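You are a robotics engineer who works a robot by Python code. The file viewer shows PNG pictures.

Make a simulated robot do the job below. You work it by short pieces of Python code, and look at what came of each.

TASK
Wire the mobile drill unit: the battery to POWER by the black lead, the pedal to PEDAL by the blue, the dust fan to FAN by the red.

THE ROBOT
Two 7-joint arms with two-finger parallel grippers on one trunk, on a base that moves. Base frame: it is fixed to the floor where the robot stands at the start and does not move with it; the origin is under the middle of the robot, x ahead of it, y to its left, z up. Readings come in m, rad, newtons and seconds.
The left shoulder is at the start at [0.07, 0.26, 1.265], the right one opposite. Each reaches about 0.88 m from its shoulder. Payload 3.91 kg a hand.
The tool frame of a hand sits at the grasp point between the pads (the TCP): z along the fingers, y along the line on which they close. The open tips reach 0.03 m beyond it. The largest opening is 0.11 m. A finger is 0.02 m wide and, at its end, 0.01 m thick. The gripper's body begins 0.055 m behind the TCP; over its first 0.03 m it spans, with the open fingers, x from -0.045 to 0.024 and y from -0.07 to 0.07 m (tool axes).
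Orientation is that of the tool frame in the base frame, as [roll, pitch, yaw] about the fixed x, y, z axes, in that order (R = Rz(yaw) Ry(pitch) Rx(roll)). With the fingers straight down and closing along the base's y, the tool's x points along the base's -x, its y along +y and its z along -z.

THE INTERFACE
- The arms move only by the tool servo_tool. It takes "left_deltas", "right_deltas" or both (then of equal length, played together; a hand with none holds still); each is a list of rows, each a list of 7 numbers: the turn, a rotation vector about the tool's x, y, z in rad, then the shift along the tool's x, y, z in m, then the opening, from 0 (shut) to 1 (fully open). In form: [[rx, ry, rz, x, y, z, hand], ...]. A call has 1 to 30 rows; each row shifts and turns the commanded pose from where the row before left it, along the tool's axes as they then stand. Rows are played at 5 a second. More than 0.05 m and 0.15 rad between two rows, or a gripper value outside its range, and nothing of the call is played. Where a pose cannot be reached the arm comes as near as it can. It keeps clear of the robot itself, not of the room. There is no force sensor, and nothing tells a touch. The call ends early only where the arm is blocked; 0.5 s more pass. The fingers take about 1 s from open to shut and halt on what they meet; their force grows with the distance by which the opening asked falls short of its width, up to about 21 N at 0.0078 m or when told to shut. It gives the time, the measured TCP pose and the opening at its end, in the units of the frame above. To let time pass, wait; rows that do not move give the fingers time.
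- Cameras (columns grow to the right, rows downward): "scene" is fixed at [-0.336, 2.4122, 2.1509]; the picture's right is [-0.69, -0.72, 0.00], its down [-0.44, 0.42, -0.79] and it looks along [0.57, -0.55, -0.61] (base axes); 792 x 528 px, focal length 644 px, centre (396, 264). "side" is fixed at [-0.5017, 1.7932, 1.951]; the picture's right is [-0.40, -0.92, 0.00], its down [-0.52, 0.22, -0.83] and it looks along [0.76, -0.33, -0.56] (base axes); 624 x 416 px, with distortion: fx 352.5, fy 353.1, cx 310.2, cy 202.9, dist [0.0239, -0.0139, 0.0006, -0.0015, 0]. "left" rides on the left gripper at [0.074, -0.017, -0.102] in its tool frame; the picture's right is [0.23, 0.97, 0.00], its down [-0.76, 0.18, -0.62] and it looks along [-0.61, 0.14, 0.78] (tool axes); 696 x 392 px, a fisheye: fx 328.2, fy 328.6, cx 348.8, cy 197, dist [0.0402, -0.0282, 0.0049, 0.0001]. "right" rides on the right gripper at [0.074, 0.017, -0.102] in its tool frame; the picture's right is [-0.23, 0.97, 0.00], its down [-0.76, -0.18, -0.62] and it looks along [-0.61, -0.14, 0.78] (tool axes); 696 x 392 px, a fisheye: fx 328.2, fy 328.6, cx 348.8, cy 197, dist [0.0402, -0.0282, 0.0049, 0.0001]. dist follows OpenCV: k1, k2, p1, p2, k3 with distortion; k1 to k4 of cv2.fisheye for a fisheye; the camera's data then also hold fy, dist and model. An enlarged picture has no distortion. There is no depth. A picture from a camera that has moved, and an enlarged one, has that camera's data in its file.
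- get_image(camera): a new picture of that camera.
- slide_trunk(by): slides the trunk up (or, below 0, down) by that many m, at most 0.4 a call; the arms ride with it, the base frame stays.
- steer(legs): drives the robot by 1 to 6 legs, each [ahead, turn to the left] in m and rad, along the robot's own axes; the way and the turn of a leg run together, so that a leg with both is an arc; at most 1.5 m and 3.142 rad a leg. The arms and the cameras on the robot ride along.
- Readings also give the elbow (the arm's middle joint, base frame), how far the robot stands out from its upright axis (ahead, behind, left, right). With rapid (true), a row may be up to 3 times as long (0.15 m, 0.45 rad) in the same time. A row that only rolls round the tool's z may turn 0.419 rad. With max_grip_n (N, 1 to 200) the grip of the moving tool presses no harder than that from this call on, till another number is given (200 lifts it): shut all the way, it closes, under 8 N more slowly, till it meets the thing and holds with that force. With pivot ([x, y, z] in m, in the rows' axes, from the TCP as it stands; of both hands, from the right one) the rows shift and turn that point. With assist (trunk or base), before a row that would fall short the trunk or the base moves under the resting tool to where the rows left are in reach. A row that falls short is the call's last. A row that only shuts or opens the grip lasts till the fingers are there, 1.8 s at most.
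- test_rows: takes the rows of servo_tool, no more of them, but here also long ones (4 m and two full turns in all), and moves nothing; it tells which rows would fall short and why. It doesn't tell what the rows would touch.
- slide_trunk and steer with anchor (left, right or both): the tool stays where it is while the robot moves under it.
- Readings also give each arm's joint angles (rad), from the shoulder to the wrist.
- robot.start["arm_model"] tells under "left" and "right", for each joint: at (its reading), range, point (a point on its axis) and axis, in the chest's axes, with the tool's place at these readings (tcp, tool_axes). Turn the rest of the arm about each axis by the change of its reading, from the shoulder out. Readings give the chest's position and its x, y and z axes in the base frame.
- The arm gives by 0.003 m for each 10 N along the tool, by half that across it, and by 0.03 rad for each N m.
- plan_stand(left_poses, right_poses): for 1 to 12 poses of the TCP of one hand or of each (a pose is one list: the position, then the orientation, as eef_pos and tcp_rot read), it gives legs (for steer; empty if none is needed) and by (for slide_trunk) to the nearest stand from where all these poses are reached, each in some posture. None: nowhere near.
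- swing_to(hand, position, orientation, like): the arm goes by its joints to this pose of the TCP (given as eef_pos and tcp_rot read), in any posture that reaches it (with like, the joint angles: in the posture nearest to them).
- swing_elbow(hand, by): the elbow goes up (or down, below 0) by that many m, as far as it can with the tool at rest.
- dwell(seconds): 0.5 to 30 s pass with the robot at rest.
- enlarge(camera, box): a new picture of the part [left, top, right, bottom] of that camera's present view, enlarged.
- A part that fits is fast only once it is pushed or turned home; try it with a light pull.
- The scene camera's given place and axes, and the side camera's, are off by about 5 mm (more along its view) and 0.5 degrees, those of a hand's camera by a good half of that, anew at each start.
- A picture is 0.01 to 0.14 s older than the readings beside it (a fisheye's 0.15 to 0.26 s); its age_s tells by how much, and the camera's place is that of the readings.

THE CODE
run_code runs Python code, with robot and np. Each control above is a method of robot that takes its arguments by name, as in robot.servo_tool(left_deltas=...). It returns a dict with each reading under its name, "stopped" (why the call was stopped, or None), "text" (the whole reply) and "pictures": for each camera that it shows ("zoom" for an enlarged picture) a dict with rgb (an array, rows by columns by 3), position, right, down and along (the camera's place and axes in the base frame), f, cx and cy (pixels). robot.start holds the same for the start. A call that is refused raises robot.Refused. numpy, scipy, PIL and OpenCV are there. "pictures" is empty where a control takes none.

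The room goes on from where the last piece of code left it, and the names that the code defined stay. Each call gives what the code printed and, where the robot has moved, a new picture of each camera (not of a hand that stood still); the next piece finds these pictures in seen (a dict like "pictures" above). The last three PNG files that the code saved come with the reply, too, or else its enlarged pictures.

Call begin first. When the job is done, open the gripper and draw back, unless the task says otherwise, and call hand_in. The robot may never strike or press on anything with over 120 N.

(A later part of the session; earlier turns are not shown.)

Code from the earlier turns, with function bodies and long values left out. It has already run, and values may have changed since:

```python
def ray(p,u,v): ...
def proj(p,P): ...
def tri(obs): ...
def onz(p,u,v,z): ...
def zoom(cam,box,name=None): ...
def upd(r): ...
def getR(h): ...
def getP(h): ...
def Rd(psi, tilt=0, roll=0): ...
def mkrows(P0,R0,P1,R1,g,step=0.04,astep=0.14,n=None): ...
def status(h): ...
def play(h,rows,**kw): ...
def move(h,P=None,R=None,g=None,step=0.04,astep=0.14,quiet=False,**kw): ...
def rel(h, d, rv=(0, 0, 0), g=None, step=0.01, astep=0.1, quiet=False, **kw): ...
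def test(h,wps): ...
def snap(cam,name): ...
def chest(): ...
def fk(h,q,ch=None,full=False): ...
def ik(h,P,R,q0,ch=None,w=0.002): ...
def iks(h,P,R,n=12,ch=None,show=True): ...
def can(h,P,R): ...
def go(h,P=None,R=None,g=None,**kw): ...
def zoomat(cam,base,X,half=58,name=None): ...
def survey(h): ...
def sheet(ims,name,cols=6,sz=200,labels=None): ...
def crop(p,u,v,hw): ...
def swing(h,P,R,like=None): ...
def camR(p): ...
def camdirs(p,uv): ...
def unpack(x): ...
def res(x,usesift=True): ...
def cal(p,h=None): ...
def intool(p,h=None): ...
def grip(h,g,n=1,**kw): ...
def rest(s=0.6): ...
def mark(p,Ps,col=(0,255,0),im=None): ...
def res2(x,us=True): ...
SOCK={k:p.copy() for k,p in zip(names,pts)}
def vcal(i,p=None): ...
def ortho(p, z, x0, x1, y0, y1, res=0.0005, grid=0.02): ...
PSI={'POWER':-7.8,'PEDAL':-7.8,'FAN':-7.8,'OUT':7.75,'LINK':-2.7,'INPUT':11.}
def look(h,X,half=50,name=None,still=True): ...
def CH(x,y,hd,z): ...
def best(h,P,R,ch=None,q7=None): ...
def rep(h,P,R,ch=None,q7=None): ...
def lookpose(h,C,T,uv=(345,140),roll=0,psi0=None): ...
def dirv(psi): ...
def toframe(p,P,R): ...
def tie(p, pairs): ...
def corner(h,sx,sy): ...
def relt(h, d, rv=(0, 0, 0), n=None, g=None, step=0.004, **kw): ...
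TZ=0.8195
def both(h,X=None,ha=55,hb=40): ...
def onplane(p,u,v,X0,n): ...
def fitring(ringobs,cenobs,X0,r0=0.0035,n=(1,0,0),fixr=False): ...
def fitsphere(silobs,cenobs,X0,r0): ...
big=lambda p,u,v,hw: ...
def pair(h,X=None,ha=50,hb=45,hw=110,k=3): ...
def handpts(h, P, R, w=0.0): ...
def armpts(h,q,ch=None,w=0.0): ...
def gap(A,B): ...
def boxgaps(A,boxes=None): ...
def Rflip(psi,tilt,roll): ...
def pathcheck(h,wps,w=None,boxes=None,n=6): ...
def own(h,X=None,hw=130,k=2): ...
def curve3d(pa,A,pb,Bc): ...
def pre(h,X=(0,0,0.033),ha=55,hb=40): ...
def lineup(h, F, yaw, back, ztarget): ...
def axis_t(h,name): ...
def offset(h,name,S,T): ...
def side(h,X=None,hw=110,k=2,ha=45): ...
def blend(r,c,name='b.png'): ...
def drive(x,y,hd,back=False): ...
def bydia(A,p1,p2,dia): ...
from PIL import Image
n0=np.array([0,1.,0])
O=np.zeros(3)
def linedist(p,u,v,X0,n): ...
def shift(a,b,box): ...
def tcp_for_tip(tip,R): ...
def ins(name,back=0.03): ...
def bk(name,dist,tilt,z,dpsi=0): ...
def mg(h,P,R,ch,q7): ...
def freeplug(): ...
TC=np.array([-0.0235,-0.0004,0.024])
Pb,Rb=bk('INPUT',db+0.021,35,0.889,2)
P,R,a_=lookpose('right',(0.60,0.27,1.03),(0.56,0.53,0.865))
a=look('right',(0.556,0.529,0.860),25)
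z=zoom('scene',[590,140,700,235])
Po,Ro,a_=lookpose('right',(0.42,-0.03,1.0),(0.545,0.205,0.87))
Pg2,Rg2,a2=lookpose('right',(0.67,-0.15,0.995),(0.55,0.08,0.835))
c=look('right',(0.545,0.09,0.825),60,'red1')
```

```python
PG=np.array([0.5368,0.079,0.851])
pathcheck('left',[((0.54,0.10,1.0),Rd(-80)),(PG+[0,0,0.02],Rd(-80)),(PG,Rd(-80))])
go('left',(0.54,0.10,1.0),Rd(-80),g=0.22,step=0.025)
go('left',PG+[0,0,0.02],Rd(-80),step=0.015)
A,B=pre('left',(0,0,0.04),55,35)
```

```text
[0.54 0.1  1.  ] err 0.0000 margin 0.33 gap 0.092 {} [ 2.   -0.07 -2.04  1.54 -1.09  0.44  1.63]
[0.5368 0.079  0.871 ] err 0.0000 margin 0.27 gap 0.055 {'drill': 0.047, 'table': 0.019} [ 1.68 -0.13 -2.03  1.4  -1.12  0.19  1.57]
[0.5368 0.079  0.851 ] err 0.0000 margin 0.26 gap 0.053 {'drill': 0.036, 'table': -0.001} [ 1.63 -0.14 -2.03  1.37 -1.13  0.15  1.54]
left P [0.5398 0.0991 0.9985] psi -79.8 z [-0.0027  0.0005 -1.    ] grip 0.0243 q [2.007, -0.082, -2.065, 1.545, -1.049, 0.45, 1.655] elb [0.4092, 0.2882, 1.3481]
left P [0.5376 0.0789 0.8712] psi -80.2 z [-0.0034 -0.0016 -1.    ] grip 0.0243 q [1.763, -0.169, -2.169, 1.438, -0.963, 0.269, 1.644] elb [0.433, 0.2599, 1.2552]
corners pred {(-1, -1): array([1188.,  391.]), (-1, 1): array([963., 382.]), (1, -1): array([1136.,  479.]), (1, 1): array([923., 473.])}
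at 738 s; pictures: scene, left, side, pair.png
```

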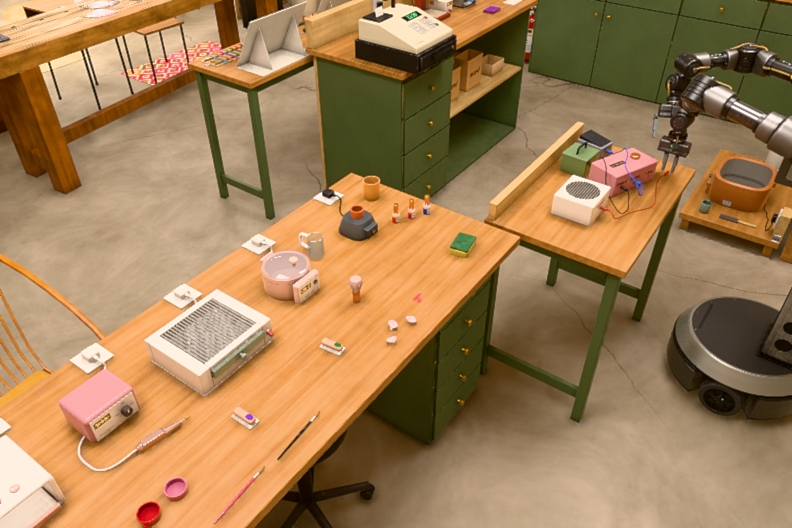

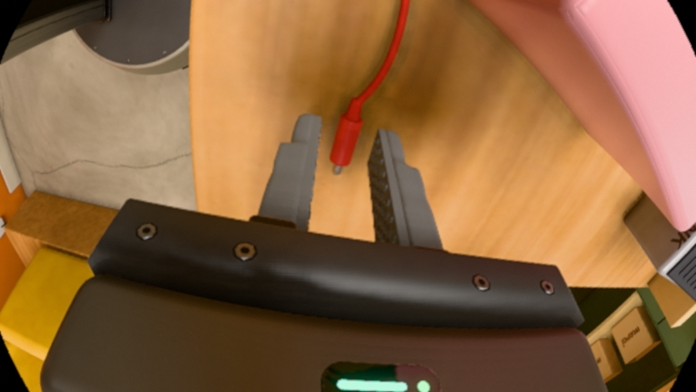

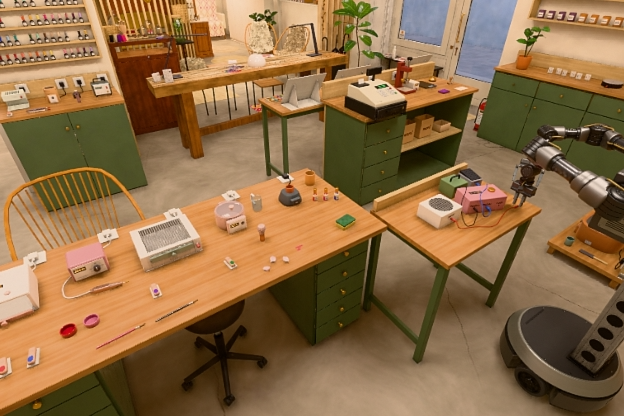

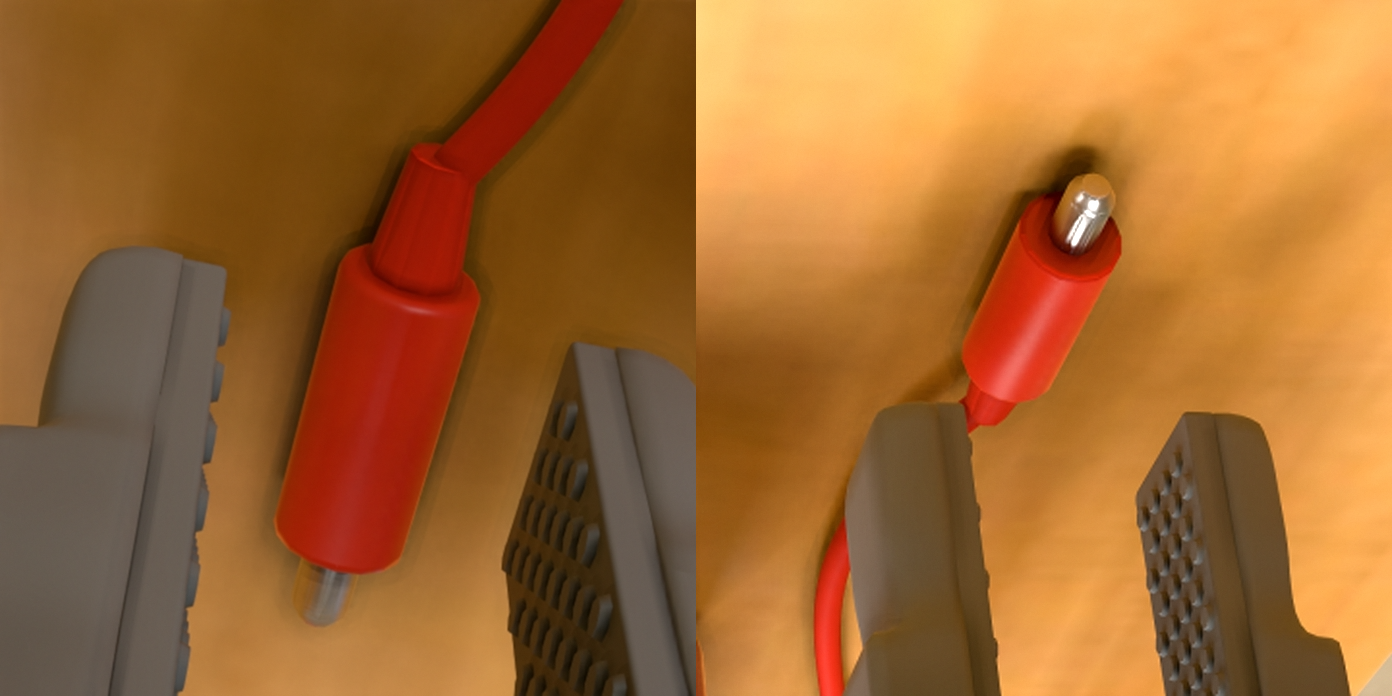

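```python
B2=tie(B,[(corner('left',-1,-1),1185,412),(corner('left',-1,1),963,403),(corner('left',1,-1),1136,497)])
F,e=tri([(A,339,538),(B2,1072,236)]);print(F,e,getP('left')[2]-TZ-0.006)
Rr,e=tri([(A,409.5,278),(B2,1007,364)]);print(Rr,e)
zt=F[2];Rr=onz(A,409.5,278,zt);F_=onz(A,339,538,zt);print(F_,Rr,np.linalg.norm(Rr-F_));yaw=np.arctan2((Rr-F_)[1],(Rr-F_)[0]);print(np.degrees(yaw))
assert abs(F[2]-0.0455)<0.002 and abs(yaw)<0.1
lineup('left',F_,yaw,0.0158,0.0249)
A,B=pre('left',(-0.005,0,0.025),55,30)
```

```text
tie shifts mm [[-1.3, -0.2, 2.0], [-1.2, 0.0, 1.9], [-1.1, 0.1, 1.9]]
[-0.0206  0.0015  0.0452] [0.0, 0.0] 0.04589999999999995
[0.0052 0.002  0.0451] [0.0002, 0.0002]
[-0.0206  0.0015  0.0452] [0.0051 0.0018 0.0452] 0.025747583991302322
0.736027705453968
move [-0.0048  0.0017  0.0203]
left P [0.5399 0.0754 0.8702] psi -80.7 z [-0.0024 -0.0014 -1.    ] grip 0.0243 q [1.761, -0.183, -2.171, 1.417, -0.963, 0.278, 1.632] elb [0.433, 0.2572, 1.2524]
left P [0.5393 0.075  0.8515] psi -80.7 z [-0.0024 -0.0014 -1.    ] grip 0.0243 q [1.707, -0.173, -2.128, 1.388, -1.018, 0.234, 1.59] elb [0.4357, 0.2642, 1.2277]
corners pred {(-1, -1): array([1167.,  306.]), (-1, 1): array([946., 292.]), (1, -1): array([1116.,  403.]), (1, 1): array([906., 392.])}
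at 741 s; pictures: scene, left, side, pair.png
```

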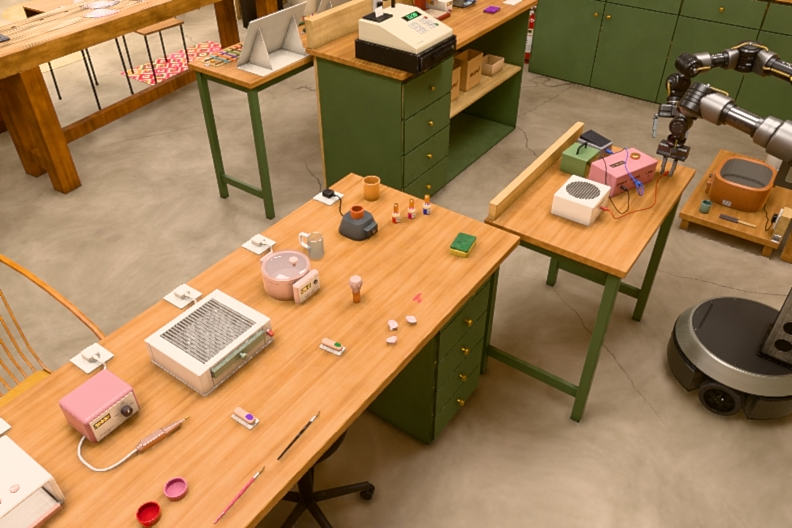

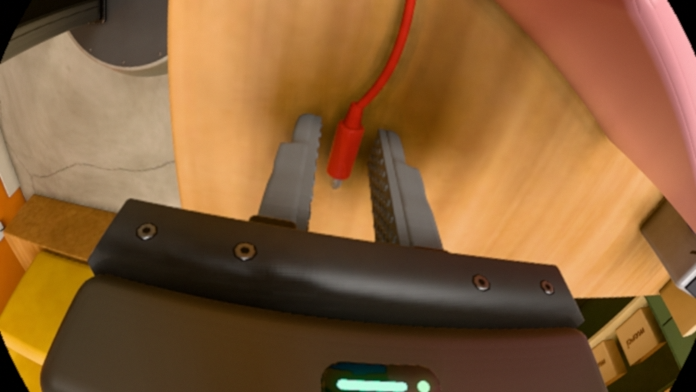

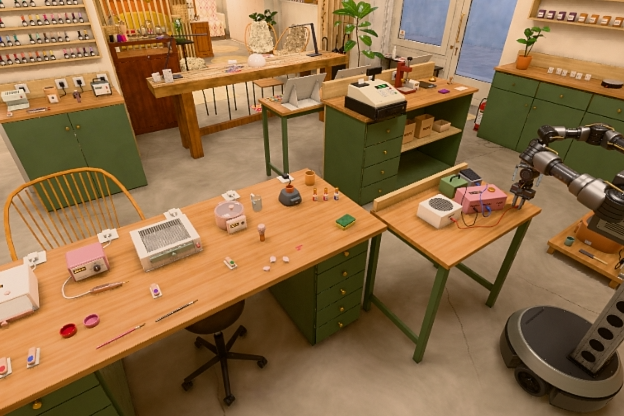

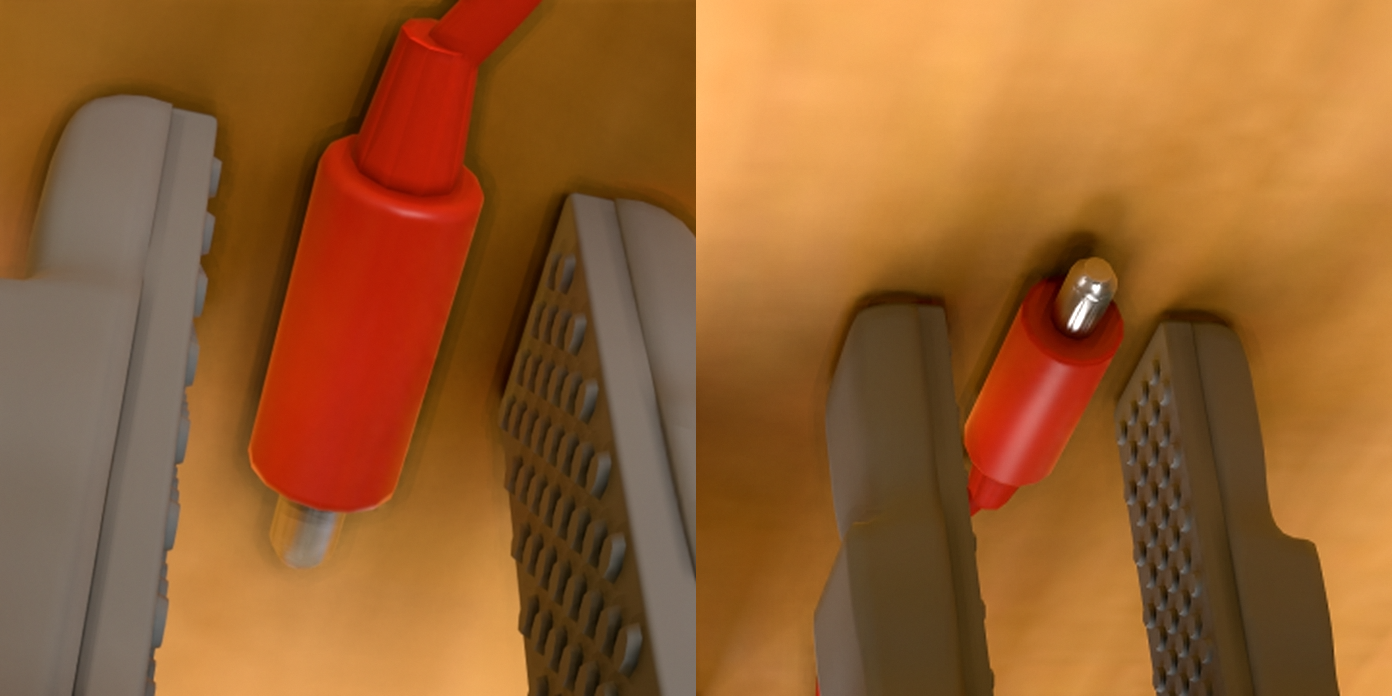

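```python
relt('left',(0.0006,-0.0005,0),n=1)
grip('left',0.15,2);grip('left',0,5);status('left')
rel('left',(0,0.003,0.025),step=0.006)
go('left',(0.525,0.095,0.93),Rd(-75),step=0.008)
ims=[freeplug()]
for P_,ps in [((0.505,0.14,0.975),-50),((0.505,0.185,0.975),-25),((0.51,0.214,0.945),-11.45)]:
    if not go('left',P_,Rd(ps),step=0.008,astep=0.08): break
rest(0.5);z=zoom('scene',[590,140,700,235])
```

```text
left P [0.5391 0.0757 0.8495] psi -80.7 z [-0.0024 -0.0014 -1.    ] grip 0.0243 q [1.707, -0.171, -2.128, 1.391, -1.018, 0.232, 1.592] elb [0.438, 0.2602, 1.2272]
left P [0.5389 0.0764 0.8508] psi -80.7 z [-0.0024 -0.0014 -1.    ] grip 0.0105 q [1.707, -0.169, -2.128, 1.393, -1.018, 0.23, 1.592] elb [0.438, 0.2602, 1.2272]
left P [0.5398 0.0797 0.8761] psi -80.7 z [-0.0022 -0.0024 -1.    ] grip 0.0105 q [1.752, -0.15, -2.096, 1.428, -1.045, 0.255, 1.599] elb [0.4346, 0.2692, 1.2457]
left P [0.5246 0.0932 0.9282] psi -75.1 z [ 0.0054  0.0014 -1.    ] grip 0.0105 q [1.84, -0.073, -2.014, 1.576, -1.107, 0.26, 1.751] elb [0.4311, 0.2937, 1.2858]
left P [0.5031 0.1415 0.9758] psi -50.3 z [ 0.0028  0.0023 -1.    ] grip 0.0105 q [1.887, 0.084, -1.913, 1.756, -1.206, 0.248, 2.196] elb [0.4173, 0.3522, 1.3136]
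left P [0.5062 0.1854 0.9739] psi -24.7 z [-0.0014 -0.0055 -1.    ] grip 0.0105 q [1.869, 0.195, -1.906, 1.792, -1.234, 0.227, 2.566] elb [0.4118, 0.3929, 1.3073]
left P [0.5101 0.2145 0.945 ] psi -11.8 z [-0.0055  0.0028 -1.    ] grip 0.0105 q [1.805, 0.251, -1.925, 1.782, -1.239, 0.164, 2.719] elb [0.4092, 0.4157, 1.2856]
at 754 s; pictures: scene, left, side, 1473_zoom.png, 1481_zoom.png
```

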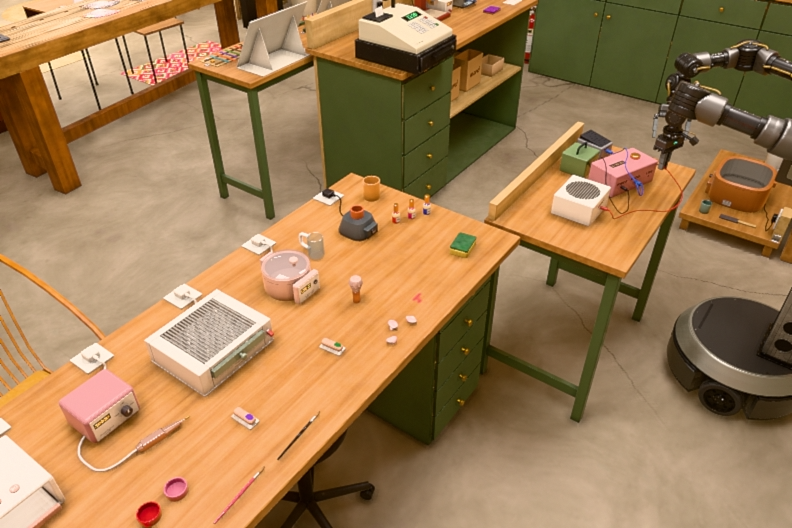

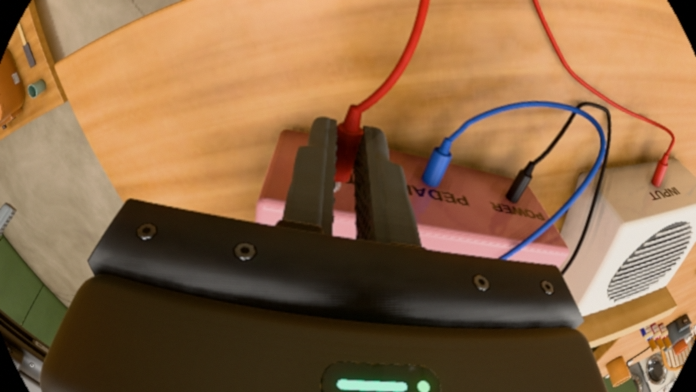

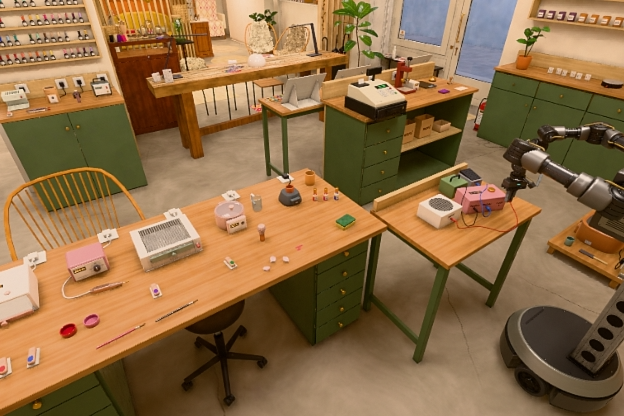

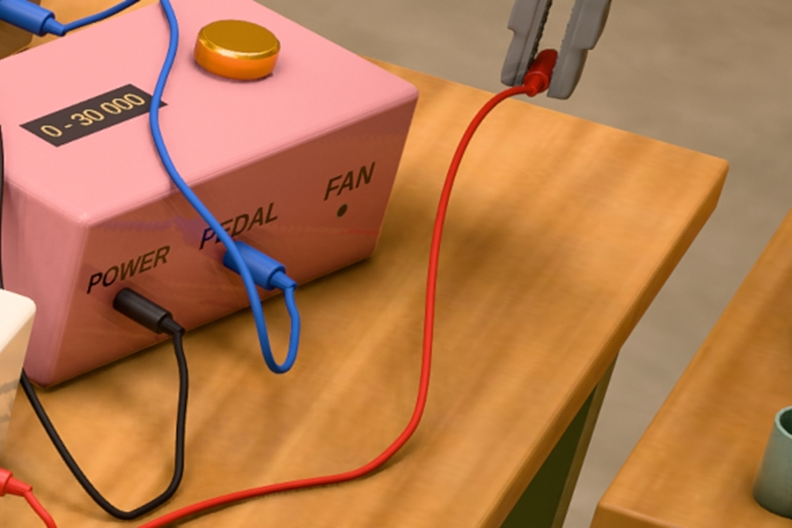

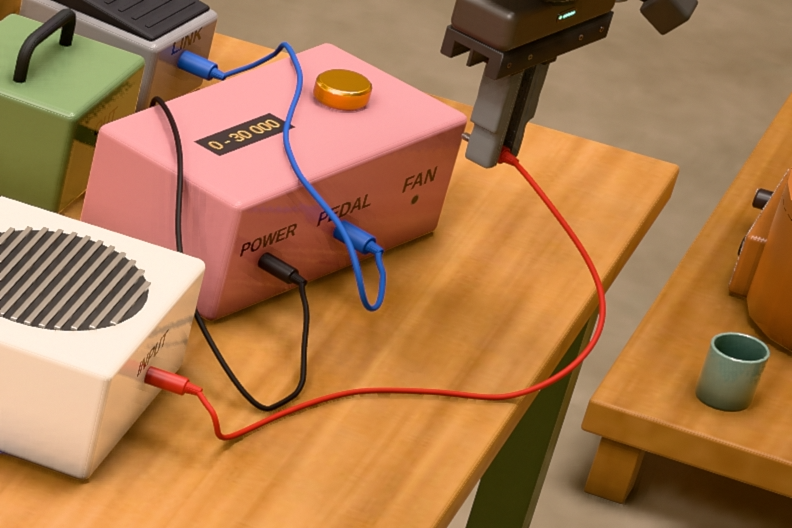

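```python
Po,Ro,a_=lookpose('right',(0.425,-0.045,1.0),(0.545,0.205,0.875))
qa=best('left',ins('FAN',0.016),Rd(-11.45),None,2.6)[0];qb,e,m=best('right',Po,Ro,None,2.0);print(Po,m,gap(armpts('left',qa,w=0.012),armpts('right',qb,w=0.11)))
pathcheck('right',[((0.54,0.0,0.97),Rd(90,34)),(Po,Ro)])
go('right',(0.54,0.0,0.97),Rd(90,34),step=0.02)
go('right',Po,Ro,step=0.015)
go('left',ins('FAN',0.044)+[0,0,0.001],Rd(-11.45),step=0.008)
A,B=pre('left',(-0.02,0,0.025),55,35)
```

```text
[0.4866 0.0704 0.9645] 0.31088903468859064 0.057773363212355724
[0.54 0.   0.97] err 0.0000 margin 0.49 gap 0.133 {} [ 1.59  0.66 -1.65  2.   -0.91  0.03  1.5 ]
[0.4866 0.0704 0.9645] err 0.0000 margin 0.31 gap 0.072 {} [ 1.57  0.46 -1.68  2.2  -0.91 -0.43  2.07]
right P [0.5396 0.001  0.97  ] psi 89.8 z [ 0.009   0.5613 -0.8276] grip 0.1096 q [1.468, 0.663, -1.464, 1.998, -1.047, -0.012, 1.48] elb [0.4866, -0.382, 1.177]
right P [0.4871 0.0705 0.9652] psi 71.5 z [ 0.1901  0.5745 -0.7961] grip 0.1096 q [1.447, 0.466, -1.501, 2.196, -1.077, -0.436, 2.058] elb [0.5125, -0.309, 1.1676]
left P [0.5114 0.2141 0.8852] psi -12.0 z [ 0.0004 -0.0027 -1.    ] grip 0.0105 q [1.681, 0.241, -1.97, 1.721, -1.183, 0.051, 2.67] elb [0.4193, 0.4125, 1.2399]
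corners pred {(-1, -1): array([1109.,  277.]), (-1, 1): array([1134.,  326.]), (1, -1): array([1279.,  229.]), (1, 1): array([1299.,  280.])}
at 759 s; pictures: scene, right, left, side, pair.png
```

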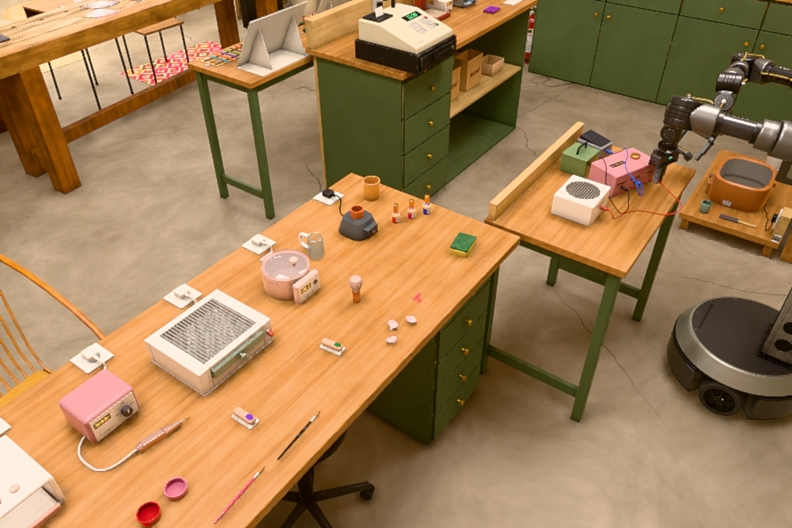

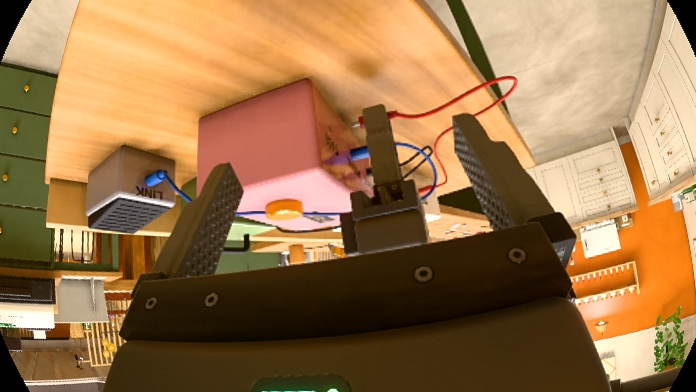

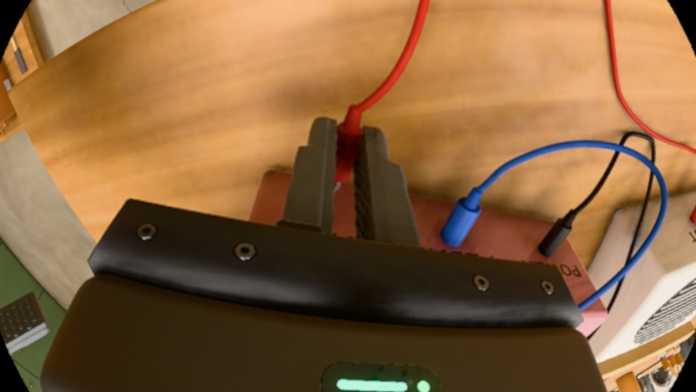

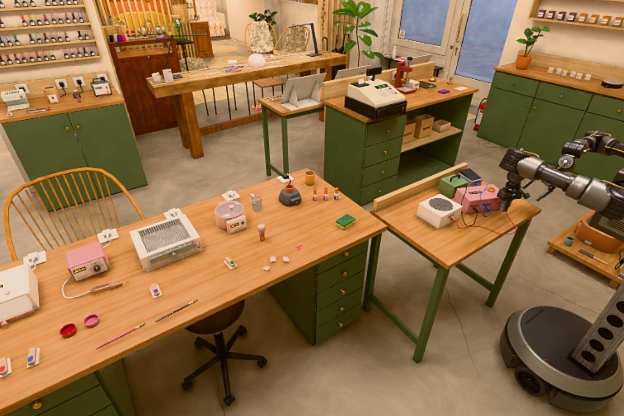

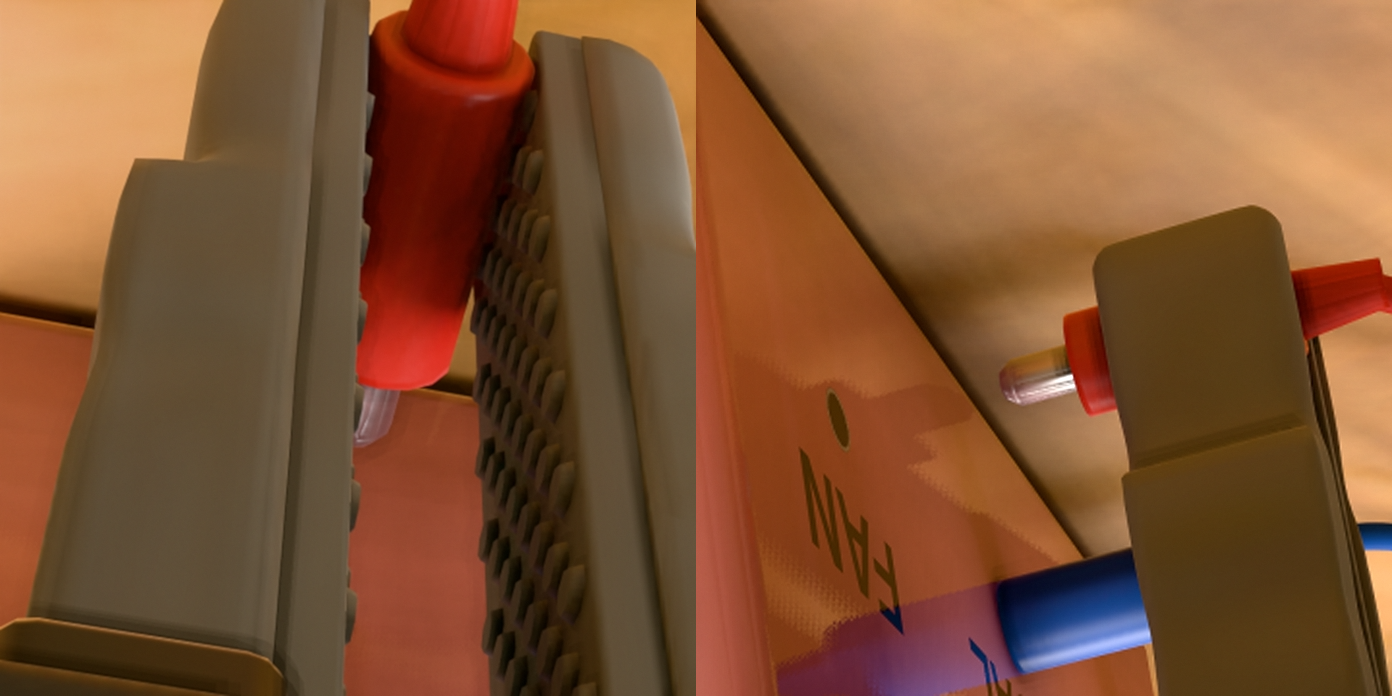

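```python
t=onplane(B,1018,382,O,n0);r_=onplane(B,1384,284,O,n0);print(t,r_,np.degrees(np.arctan2((r_-t)[2],(r_-t)[0])))
a=onplane(B,1108,246,np.array([0,-0.011,0]),n0);b=onplane(B,1250,206,np.array([0,-0.011,0]),n0);print(a,b,np.degrees(np.arctan2((b-a)[2],(b-a)[0])))
zt=getP('left')[2]-TZ-0.001;ang=[]
for p,u0,u1 in [(A,(0,312),(473,397)),(B,(696,17),(1083,556))]:
    e0=onz(p,*u0,zt);e1=onz(p,*u1,zt);ang.append(np.degrees(np.arctan2(-(e1-e0)[0],(e1-e0)[1])));print(e0,e1,ang[-1])
f=intool(cal(snap('left','tmp')),'left');e0=onz(f,272,170,zt);e1=onz(f,555,222,zt);print(e0,e1,np.degrees(np.arctan2(-(e1-e0)[0],(e1-e0)[1])))
S=onplane(B,838,420,np.array([-0.0465,0,0]),np.array([1.,0,0]));print(S)
```

```text
[-0.0235  0.      0.0235] [0.0196 0.     0.0232] -0.3374479107257446
[-0.0086 -0.011   0.031 ] [ 0.0076 -0.011   0.0309] -0.15813899347145383
[-0.0482 -0.0327  0.0648] [-0.0481  0.0162  0.0648] -0.18758857307450758
[-0.0482 -0.0255  0.0648] [-0.0475  0.1489  0.0648] -0.20839598348865426
[-0.0485 -0.0366  0.0648] [-0.0475  0.1868  0.0648] -0.26294880078048116
[-0.0465  0.003   0.0264]
at 759 s; pictures: none, as the robot has not moved
```

```python
PSI['FAN']=-11.75
n=axis_t('left','FAN')
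relt('left',n*0.0135+[0,-0.001,0.0005],n=4)
A,B=pair('left',(-0.027,0.002,0.025),hw=110,k=3,hb=35)
print(proj(A,TC),proj(B,TC))
```

```text
left P [0.5255 0.2102 0.8847] psi -12.0 z [ 0.0009 -0.0008 -1.    ] grip 0.0105 q [1.679, 0.218, -1.969, 1.66, -1.185, 0.072, 2.637] elb [0.4205, 0.4028, 1.2382]
[[263.7626 225.5206]] [[1057.2791  305.2617]]
at 761 s; pictures: scene, left, side, pair.png
```

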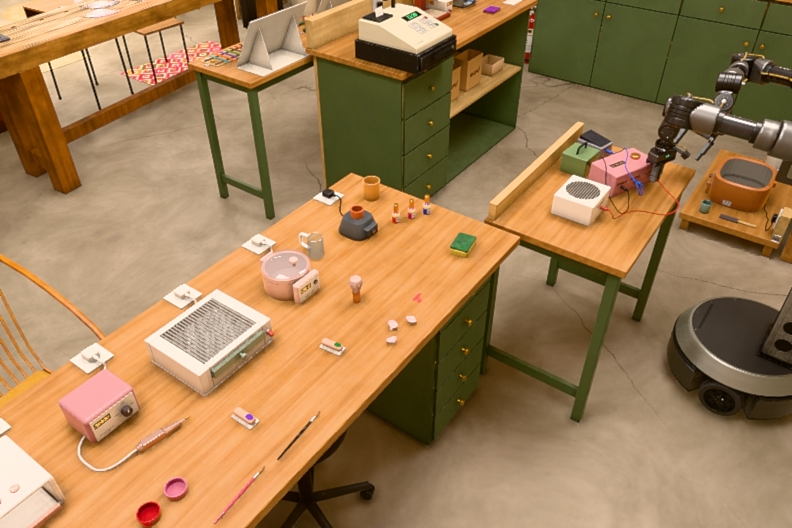

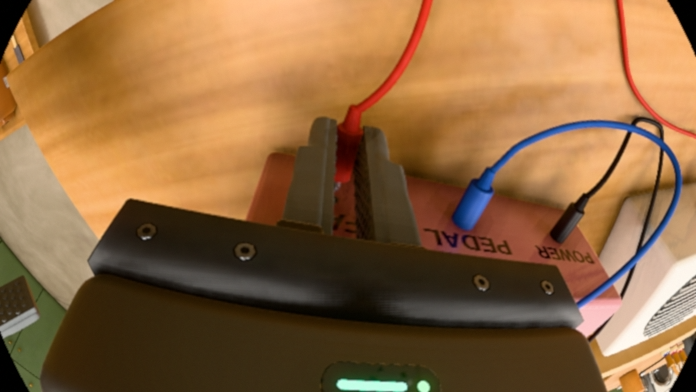

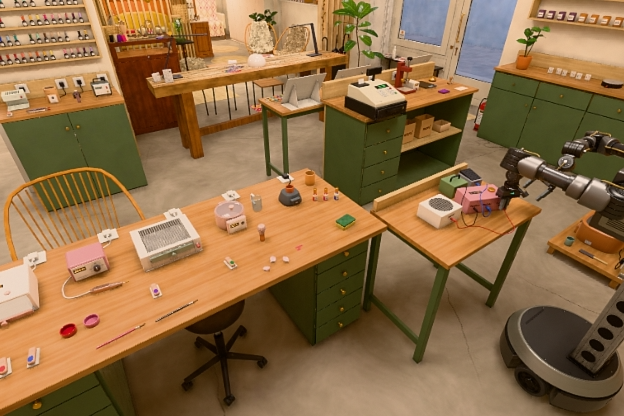

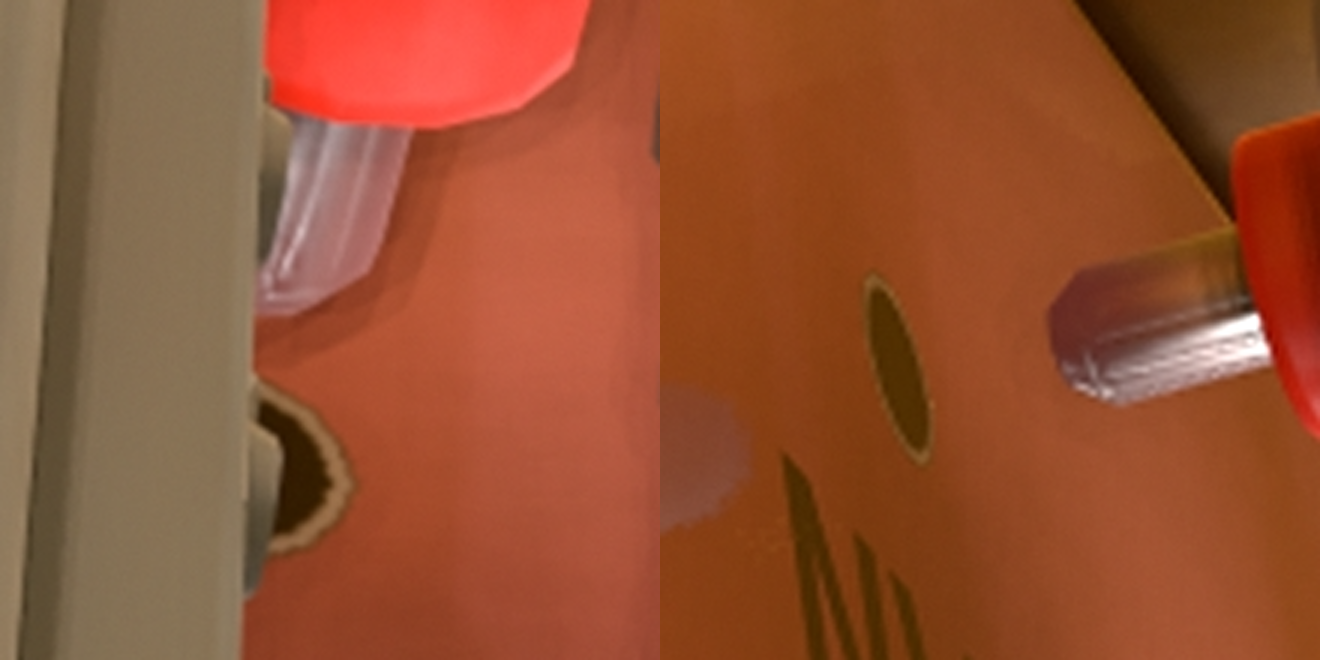

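```python
q_=onz(A,372,272,0.024);print(q_)
TC=np.array([q_[0],q_[1]-0.00277,0.024]);print(TC)
B2=tie(B,[(TC,1098.5,339)])
n=axis_t('left','FAN')
S,r=fitring([(A,*uv) for uv in [(258,378),(300,402),(335,437),(355,488),(340,520),(310,543),(272,555)]]+[(B2,871,271),(B2,926,465)],[(B2,898.5,368)],[-0.032,0.0,0.024],0.004,n,True)
print(S,r);n,ax,lat=offset('left','FAN',S,TC);XF=getP('left')+getR('left')@S[:3];print(XF)
assert np.linalg.norm(lat)<0.003
relt('left',lat+n*(ax-0.0048),n=3)
A,B=pair('left',(-0.026,0.001,0.024),hw=110,k=3,hb=35)
```

```text
[-0.0243  0.0024  0.024 ]
[-0.0243 -0.0003  0.024 ]
tie shifts mm [[-1.9, -1.1, 1.2]]
[-0.0322 -0.0004  0.0253  0.004 ] [ 0.29  0.24  0.15  0.09 -0.13 -0.32 -0.47 -0.07  0.24  0.63 -0.05  0.43
  0.  ]
axial 7.9 mm, lateral [ 0.   -0.06  1.27]
[0.5571 0.2031 0.8592]
left P [0.5277 0.2096 0.8829] psi -11.8 z [ 0.0009 -0.0008 -1.    ] grip 0.0105 q [1.676, 0.213, -1.97, 1.642, -1.183, 0.073, 2.627] elb [0.4185, 0.4018, 1.2355]
at 762 s; pictures: scene, side, pair.png
```

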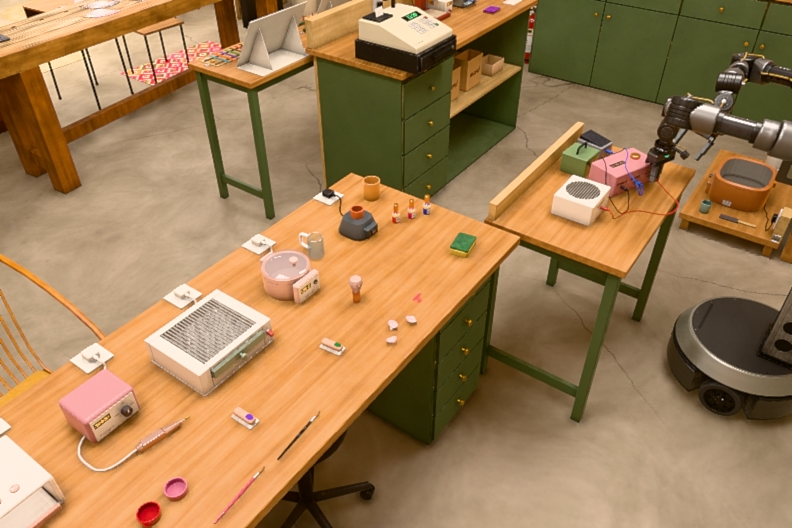

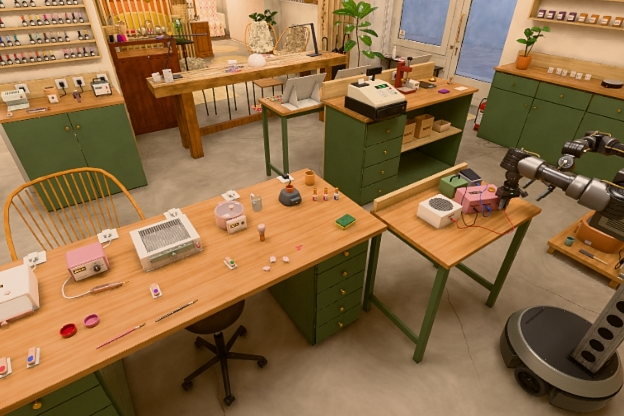

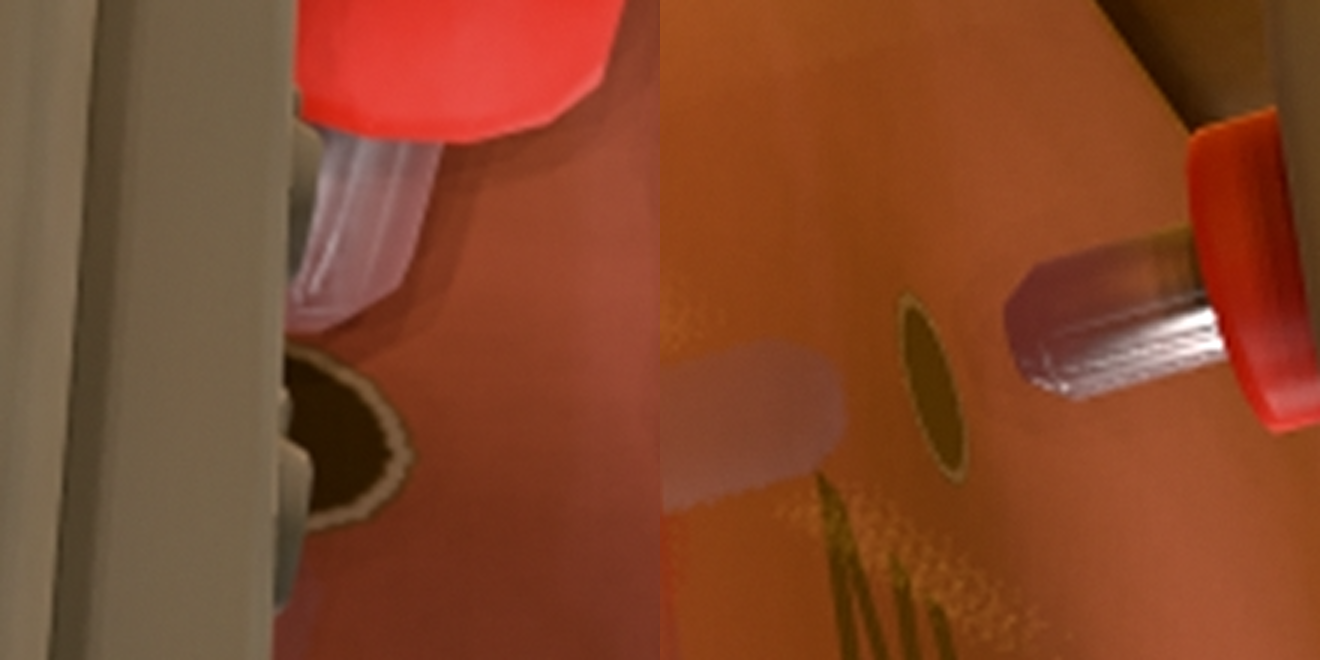

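```python
B2=tie(B,[(TC,1053.5,334)])
n=axis_t('left','FAN')
S,r=fitring([(A,*uv) for uv in [(290,343),(340,360),(385,400),(413,455),(395,497),(360,522),(312,532)]]+[(B2,906,291),(B2,961,484)],[(B2,933.5,387.5)],[-0.029,0.0,0.024],0.004,n,True)
print(S,r);n,ax,lat=offset('left','FAN',S,TC)
assert np.linalg.norm(lat)<0.0015
SOCK['FAN']=XF.copy()
ref=look('right',XF,35,'ref',still=False);u0,v0=proj(ref,XF)[0];ims=[]
relt('left',lat*0.85+n*(ax-0.0022),n=3);rest(0.5);c=look('right',XF,35,still=False);ims.append(big(c,u0+20,v0,80))
for i in range(2):
    relt('left',n*0.0025,n=2);rest(0.5);c=look('right',XF,35,still=False);ims.append(big(c,u0+20,v0,80))
blend(ref,c);Image.fromarray(np.hstack(ims)).save('s.png')
```

```text
tie shifts mm [[-0.9, -0.9, 1.2]]
[-0.0292 -0.0003  0.0234  0.004 ] [ 0.13  0.29  0.11  0.08 -0.14 -0.26 -0.42 -0.08  0.2   0.61 -0.04  0.41
 -0.01]
axial 4.9 mm, lateral [-0.    0.04 -0.63]
left P [0.5313 0.2079 0.8845] psi -12.0 z [ 0.0009 -0.0008 -1.    ] grip 0.0105 q [1.676, 0.209, -1.972, 1.628, -1.183, 0.08, 2.618] elb [0.424, 0.4004, 1.2339]
left P [0.5332 0.2088 0.8846] psi -12.0 z [ 0.0004 -0.0027 -1.    ] grip 0.0105 q [1.677, 0.201, -1.99, 1.618, -1.164, 0.087, 2.615] elb [0.4201, 0.3959, 1.2391]
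left P [0.5347 0.2087 0.883 ] psi -12.0 z [-0.0015 -0.0023 -1.    ] grip 0.0105 q [1.677, 0.195, -1.99, 1.607, -1.166, 0.093, 2.609] elb [0.4215, 0.3977, 1.2382]
at 766 s; pictures: scene, left, side, b.png, s.png
```

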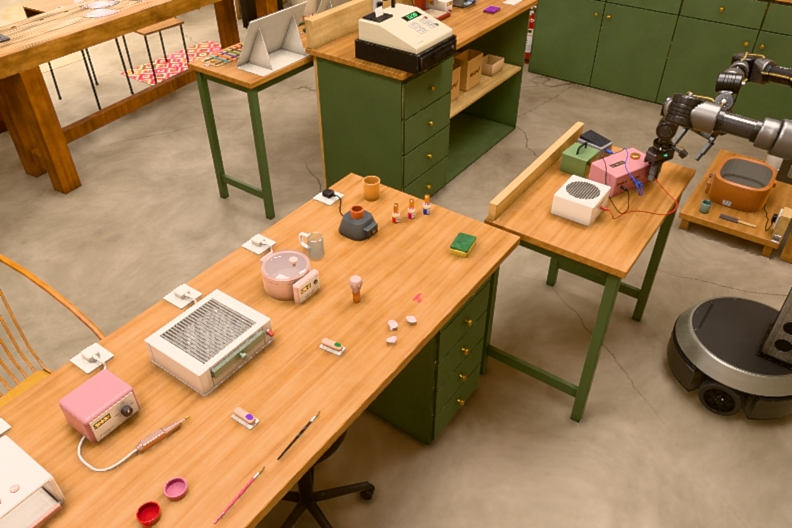

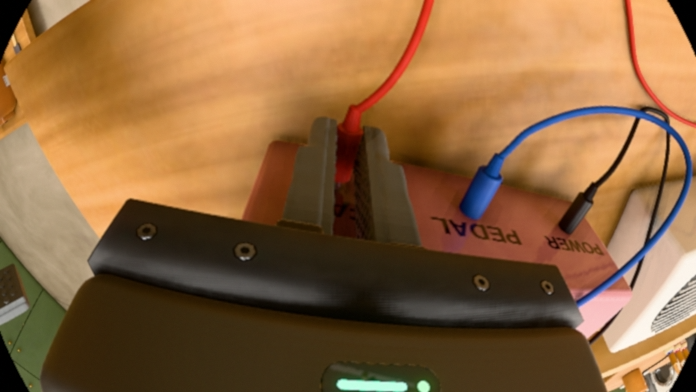

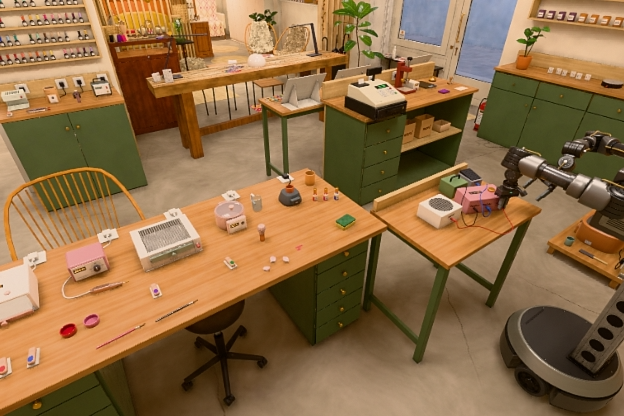

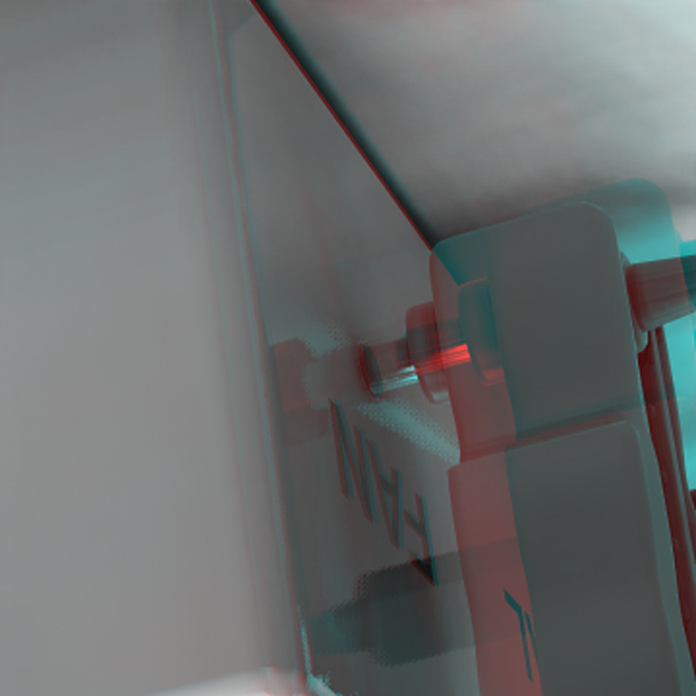

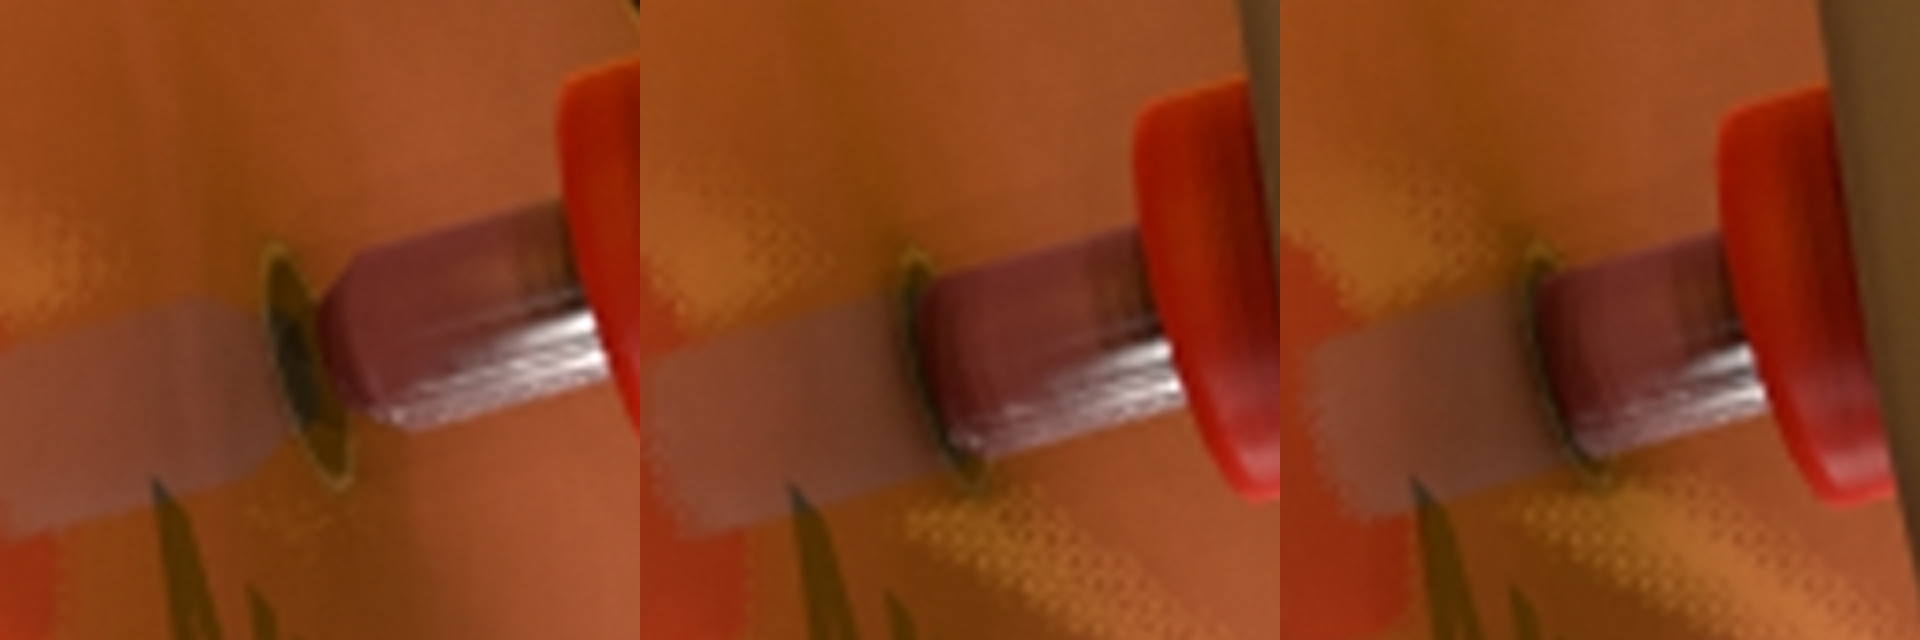

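```python
f_=dirv(PSI['FAN']);l_=dirv(PSI['FAN']+90)
Rb=Rd(PSI['FAN']+92,40)
tipb=XF+f_*0.149-l_*0.018;tipb[2]=0.896
Pb=tcp_for_tip(tipb,Rb);Ph=Pb-l_*0.045+[0,0,0.045];print(tipb,Pb,Ph)
wps=[((0.52,0.04,1.0),Rd(75,38)),((0.64,0.05,1.0),Rb),(Ph,Rb),(Pb,Rb)]
pathcheck('right',wps,w=0.0);test('right',wps)
go('right',*wps[0],g=0,step=0.015)
go('right',*wps[1],step=0.02)
go('right',*wps[2],step=0.02)
rest(0.5);c=look('right',(0.70,0.16,0.89),100,'pb',still=False);status('left')
z=zoom('scene',[580,130,650,190],'sc')
Image.fromarray(c['rgb']).save('s.png');Image.fromarray(z['rgb']).save('ov.png')
```

```text
[0.6993 0.1551 0.896 ] [0.696  0.1361 0.919 ] [0.6868 0.0921 0.964 ]
[0.52 0.04 1.  ] err 0.0000 margin 0.32 gap 0.053 {} [ 1.61  0.59 -1.63  2.15 -0.9  -0.24  1.91]
[0.64 0.05 1.  ] err 0.0000 margin 0.44 gap 0.064 {} [ 1.56  0.53 -1.58  1.64 -0.87  0.08  1.47]
[0.6868 0.0921 0.964 ] err 0.0000 margin 0.60 gap 0.076 {'drill': 0.037} [ 1.49  0.36 -1.57  1.32 -0.86  0.13  1.31]
[0.696  0.1361 0.919 ] err 0.0000 margin 0.61 gap 0.056 {'drill': 0.002} [ 1.4   0.22 -1.54  1.1  -0.84  0.11  1.2 ]
every row is in reach
right P [0.5197 0.0394 1.0015] psi 75.1 z [ 0.159   0.5987 -0.7851] grip 0.0 q [1.484, 0.59, -1.436, 2.147, -1.052, -0.255, 1.885] elb [0.4992, -0.3513, 1.1881]
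right P [0.6399 0.05   0.9981] psi 80.4 z [ 0.1084  0.6327 -0.7668] grip 0.0 q [1.497, 0.524, -1.456, 1.623, -0.962, 0.044, 1.422] elb [0.5029, -0.3274, 1.1877]
right P [0.6869 0.0918 0.9623] psi 80.4 z [ 0.1055  0.6309 -0.7687] grip 0.0 q [1.466, 0.358, -1.501, 1.3, -0.913, 0.11, 1.271] elb [0.5165, -0.2674, 1.1706]
left P [0.5349 0.2087 0.883 ] psi -12.0 z [-0.0015 -0.0023 -1.    ] grip 0.0105 q [1.684, 0.199, -1.986, 1.613, -1.169, 0.096, 2.611] elb [0.4235, 0.3975, 1.2369]
at 771 s; pictures: scene, right, side, s.png, ov.png
```

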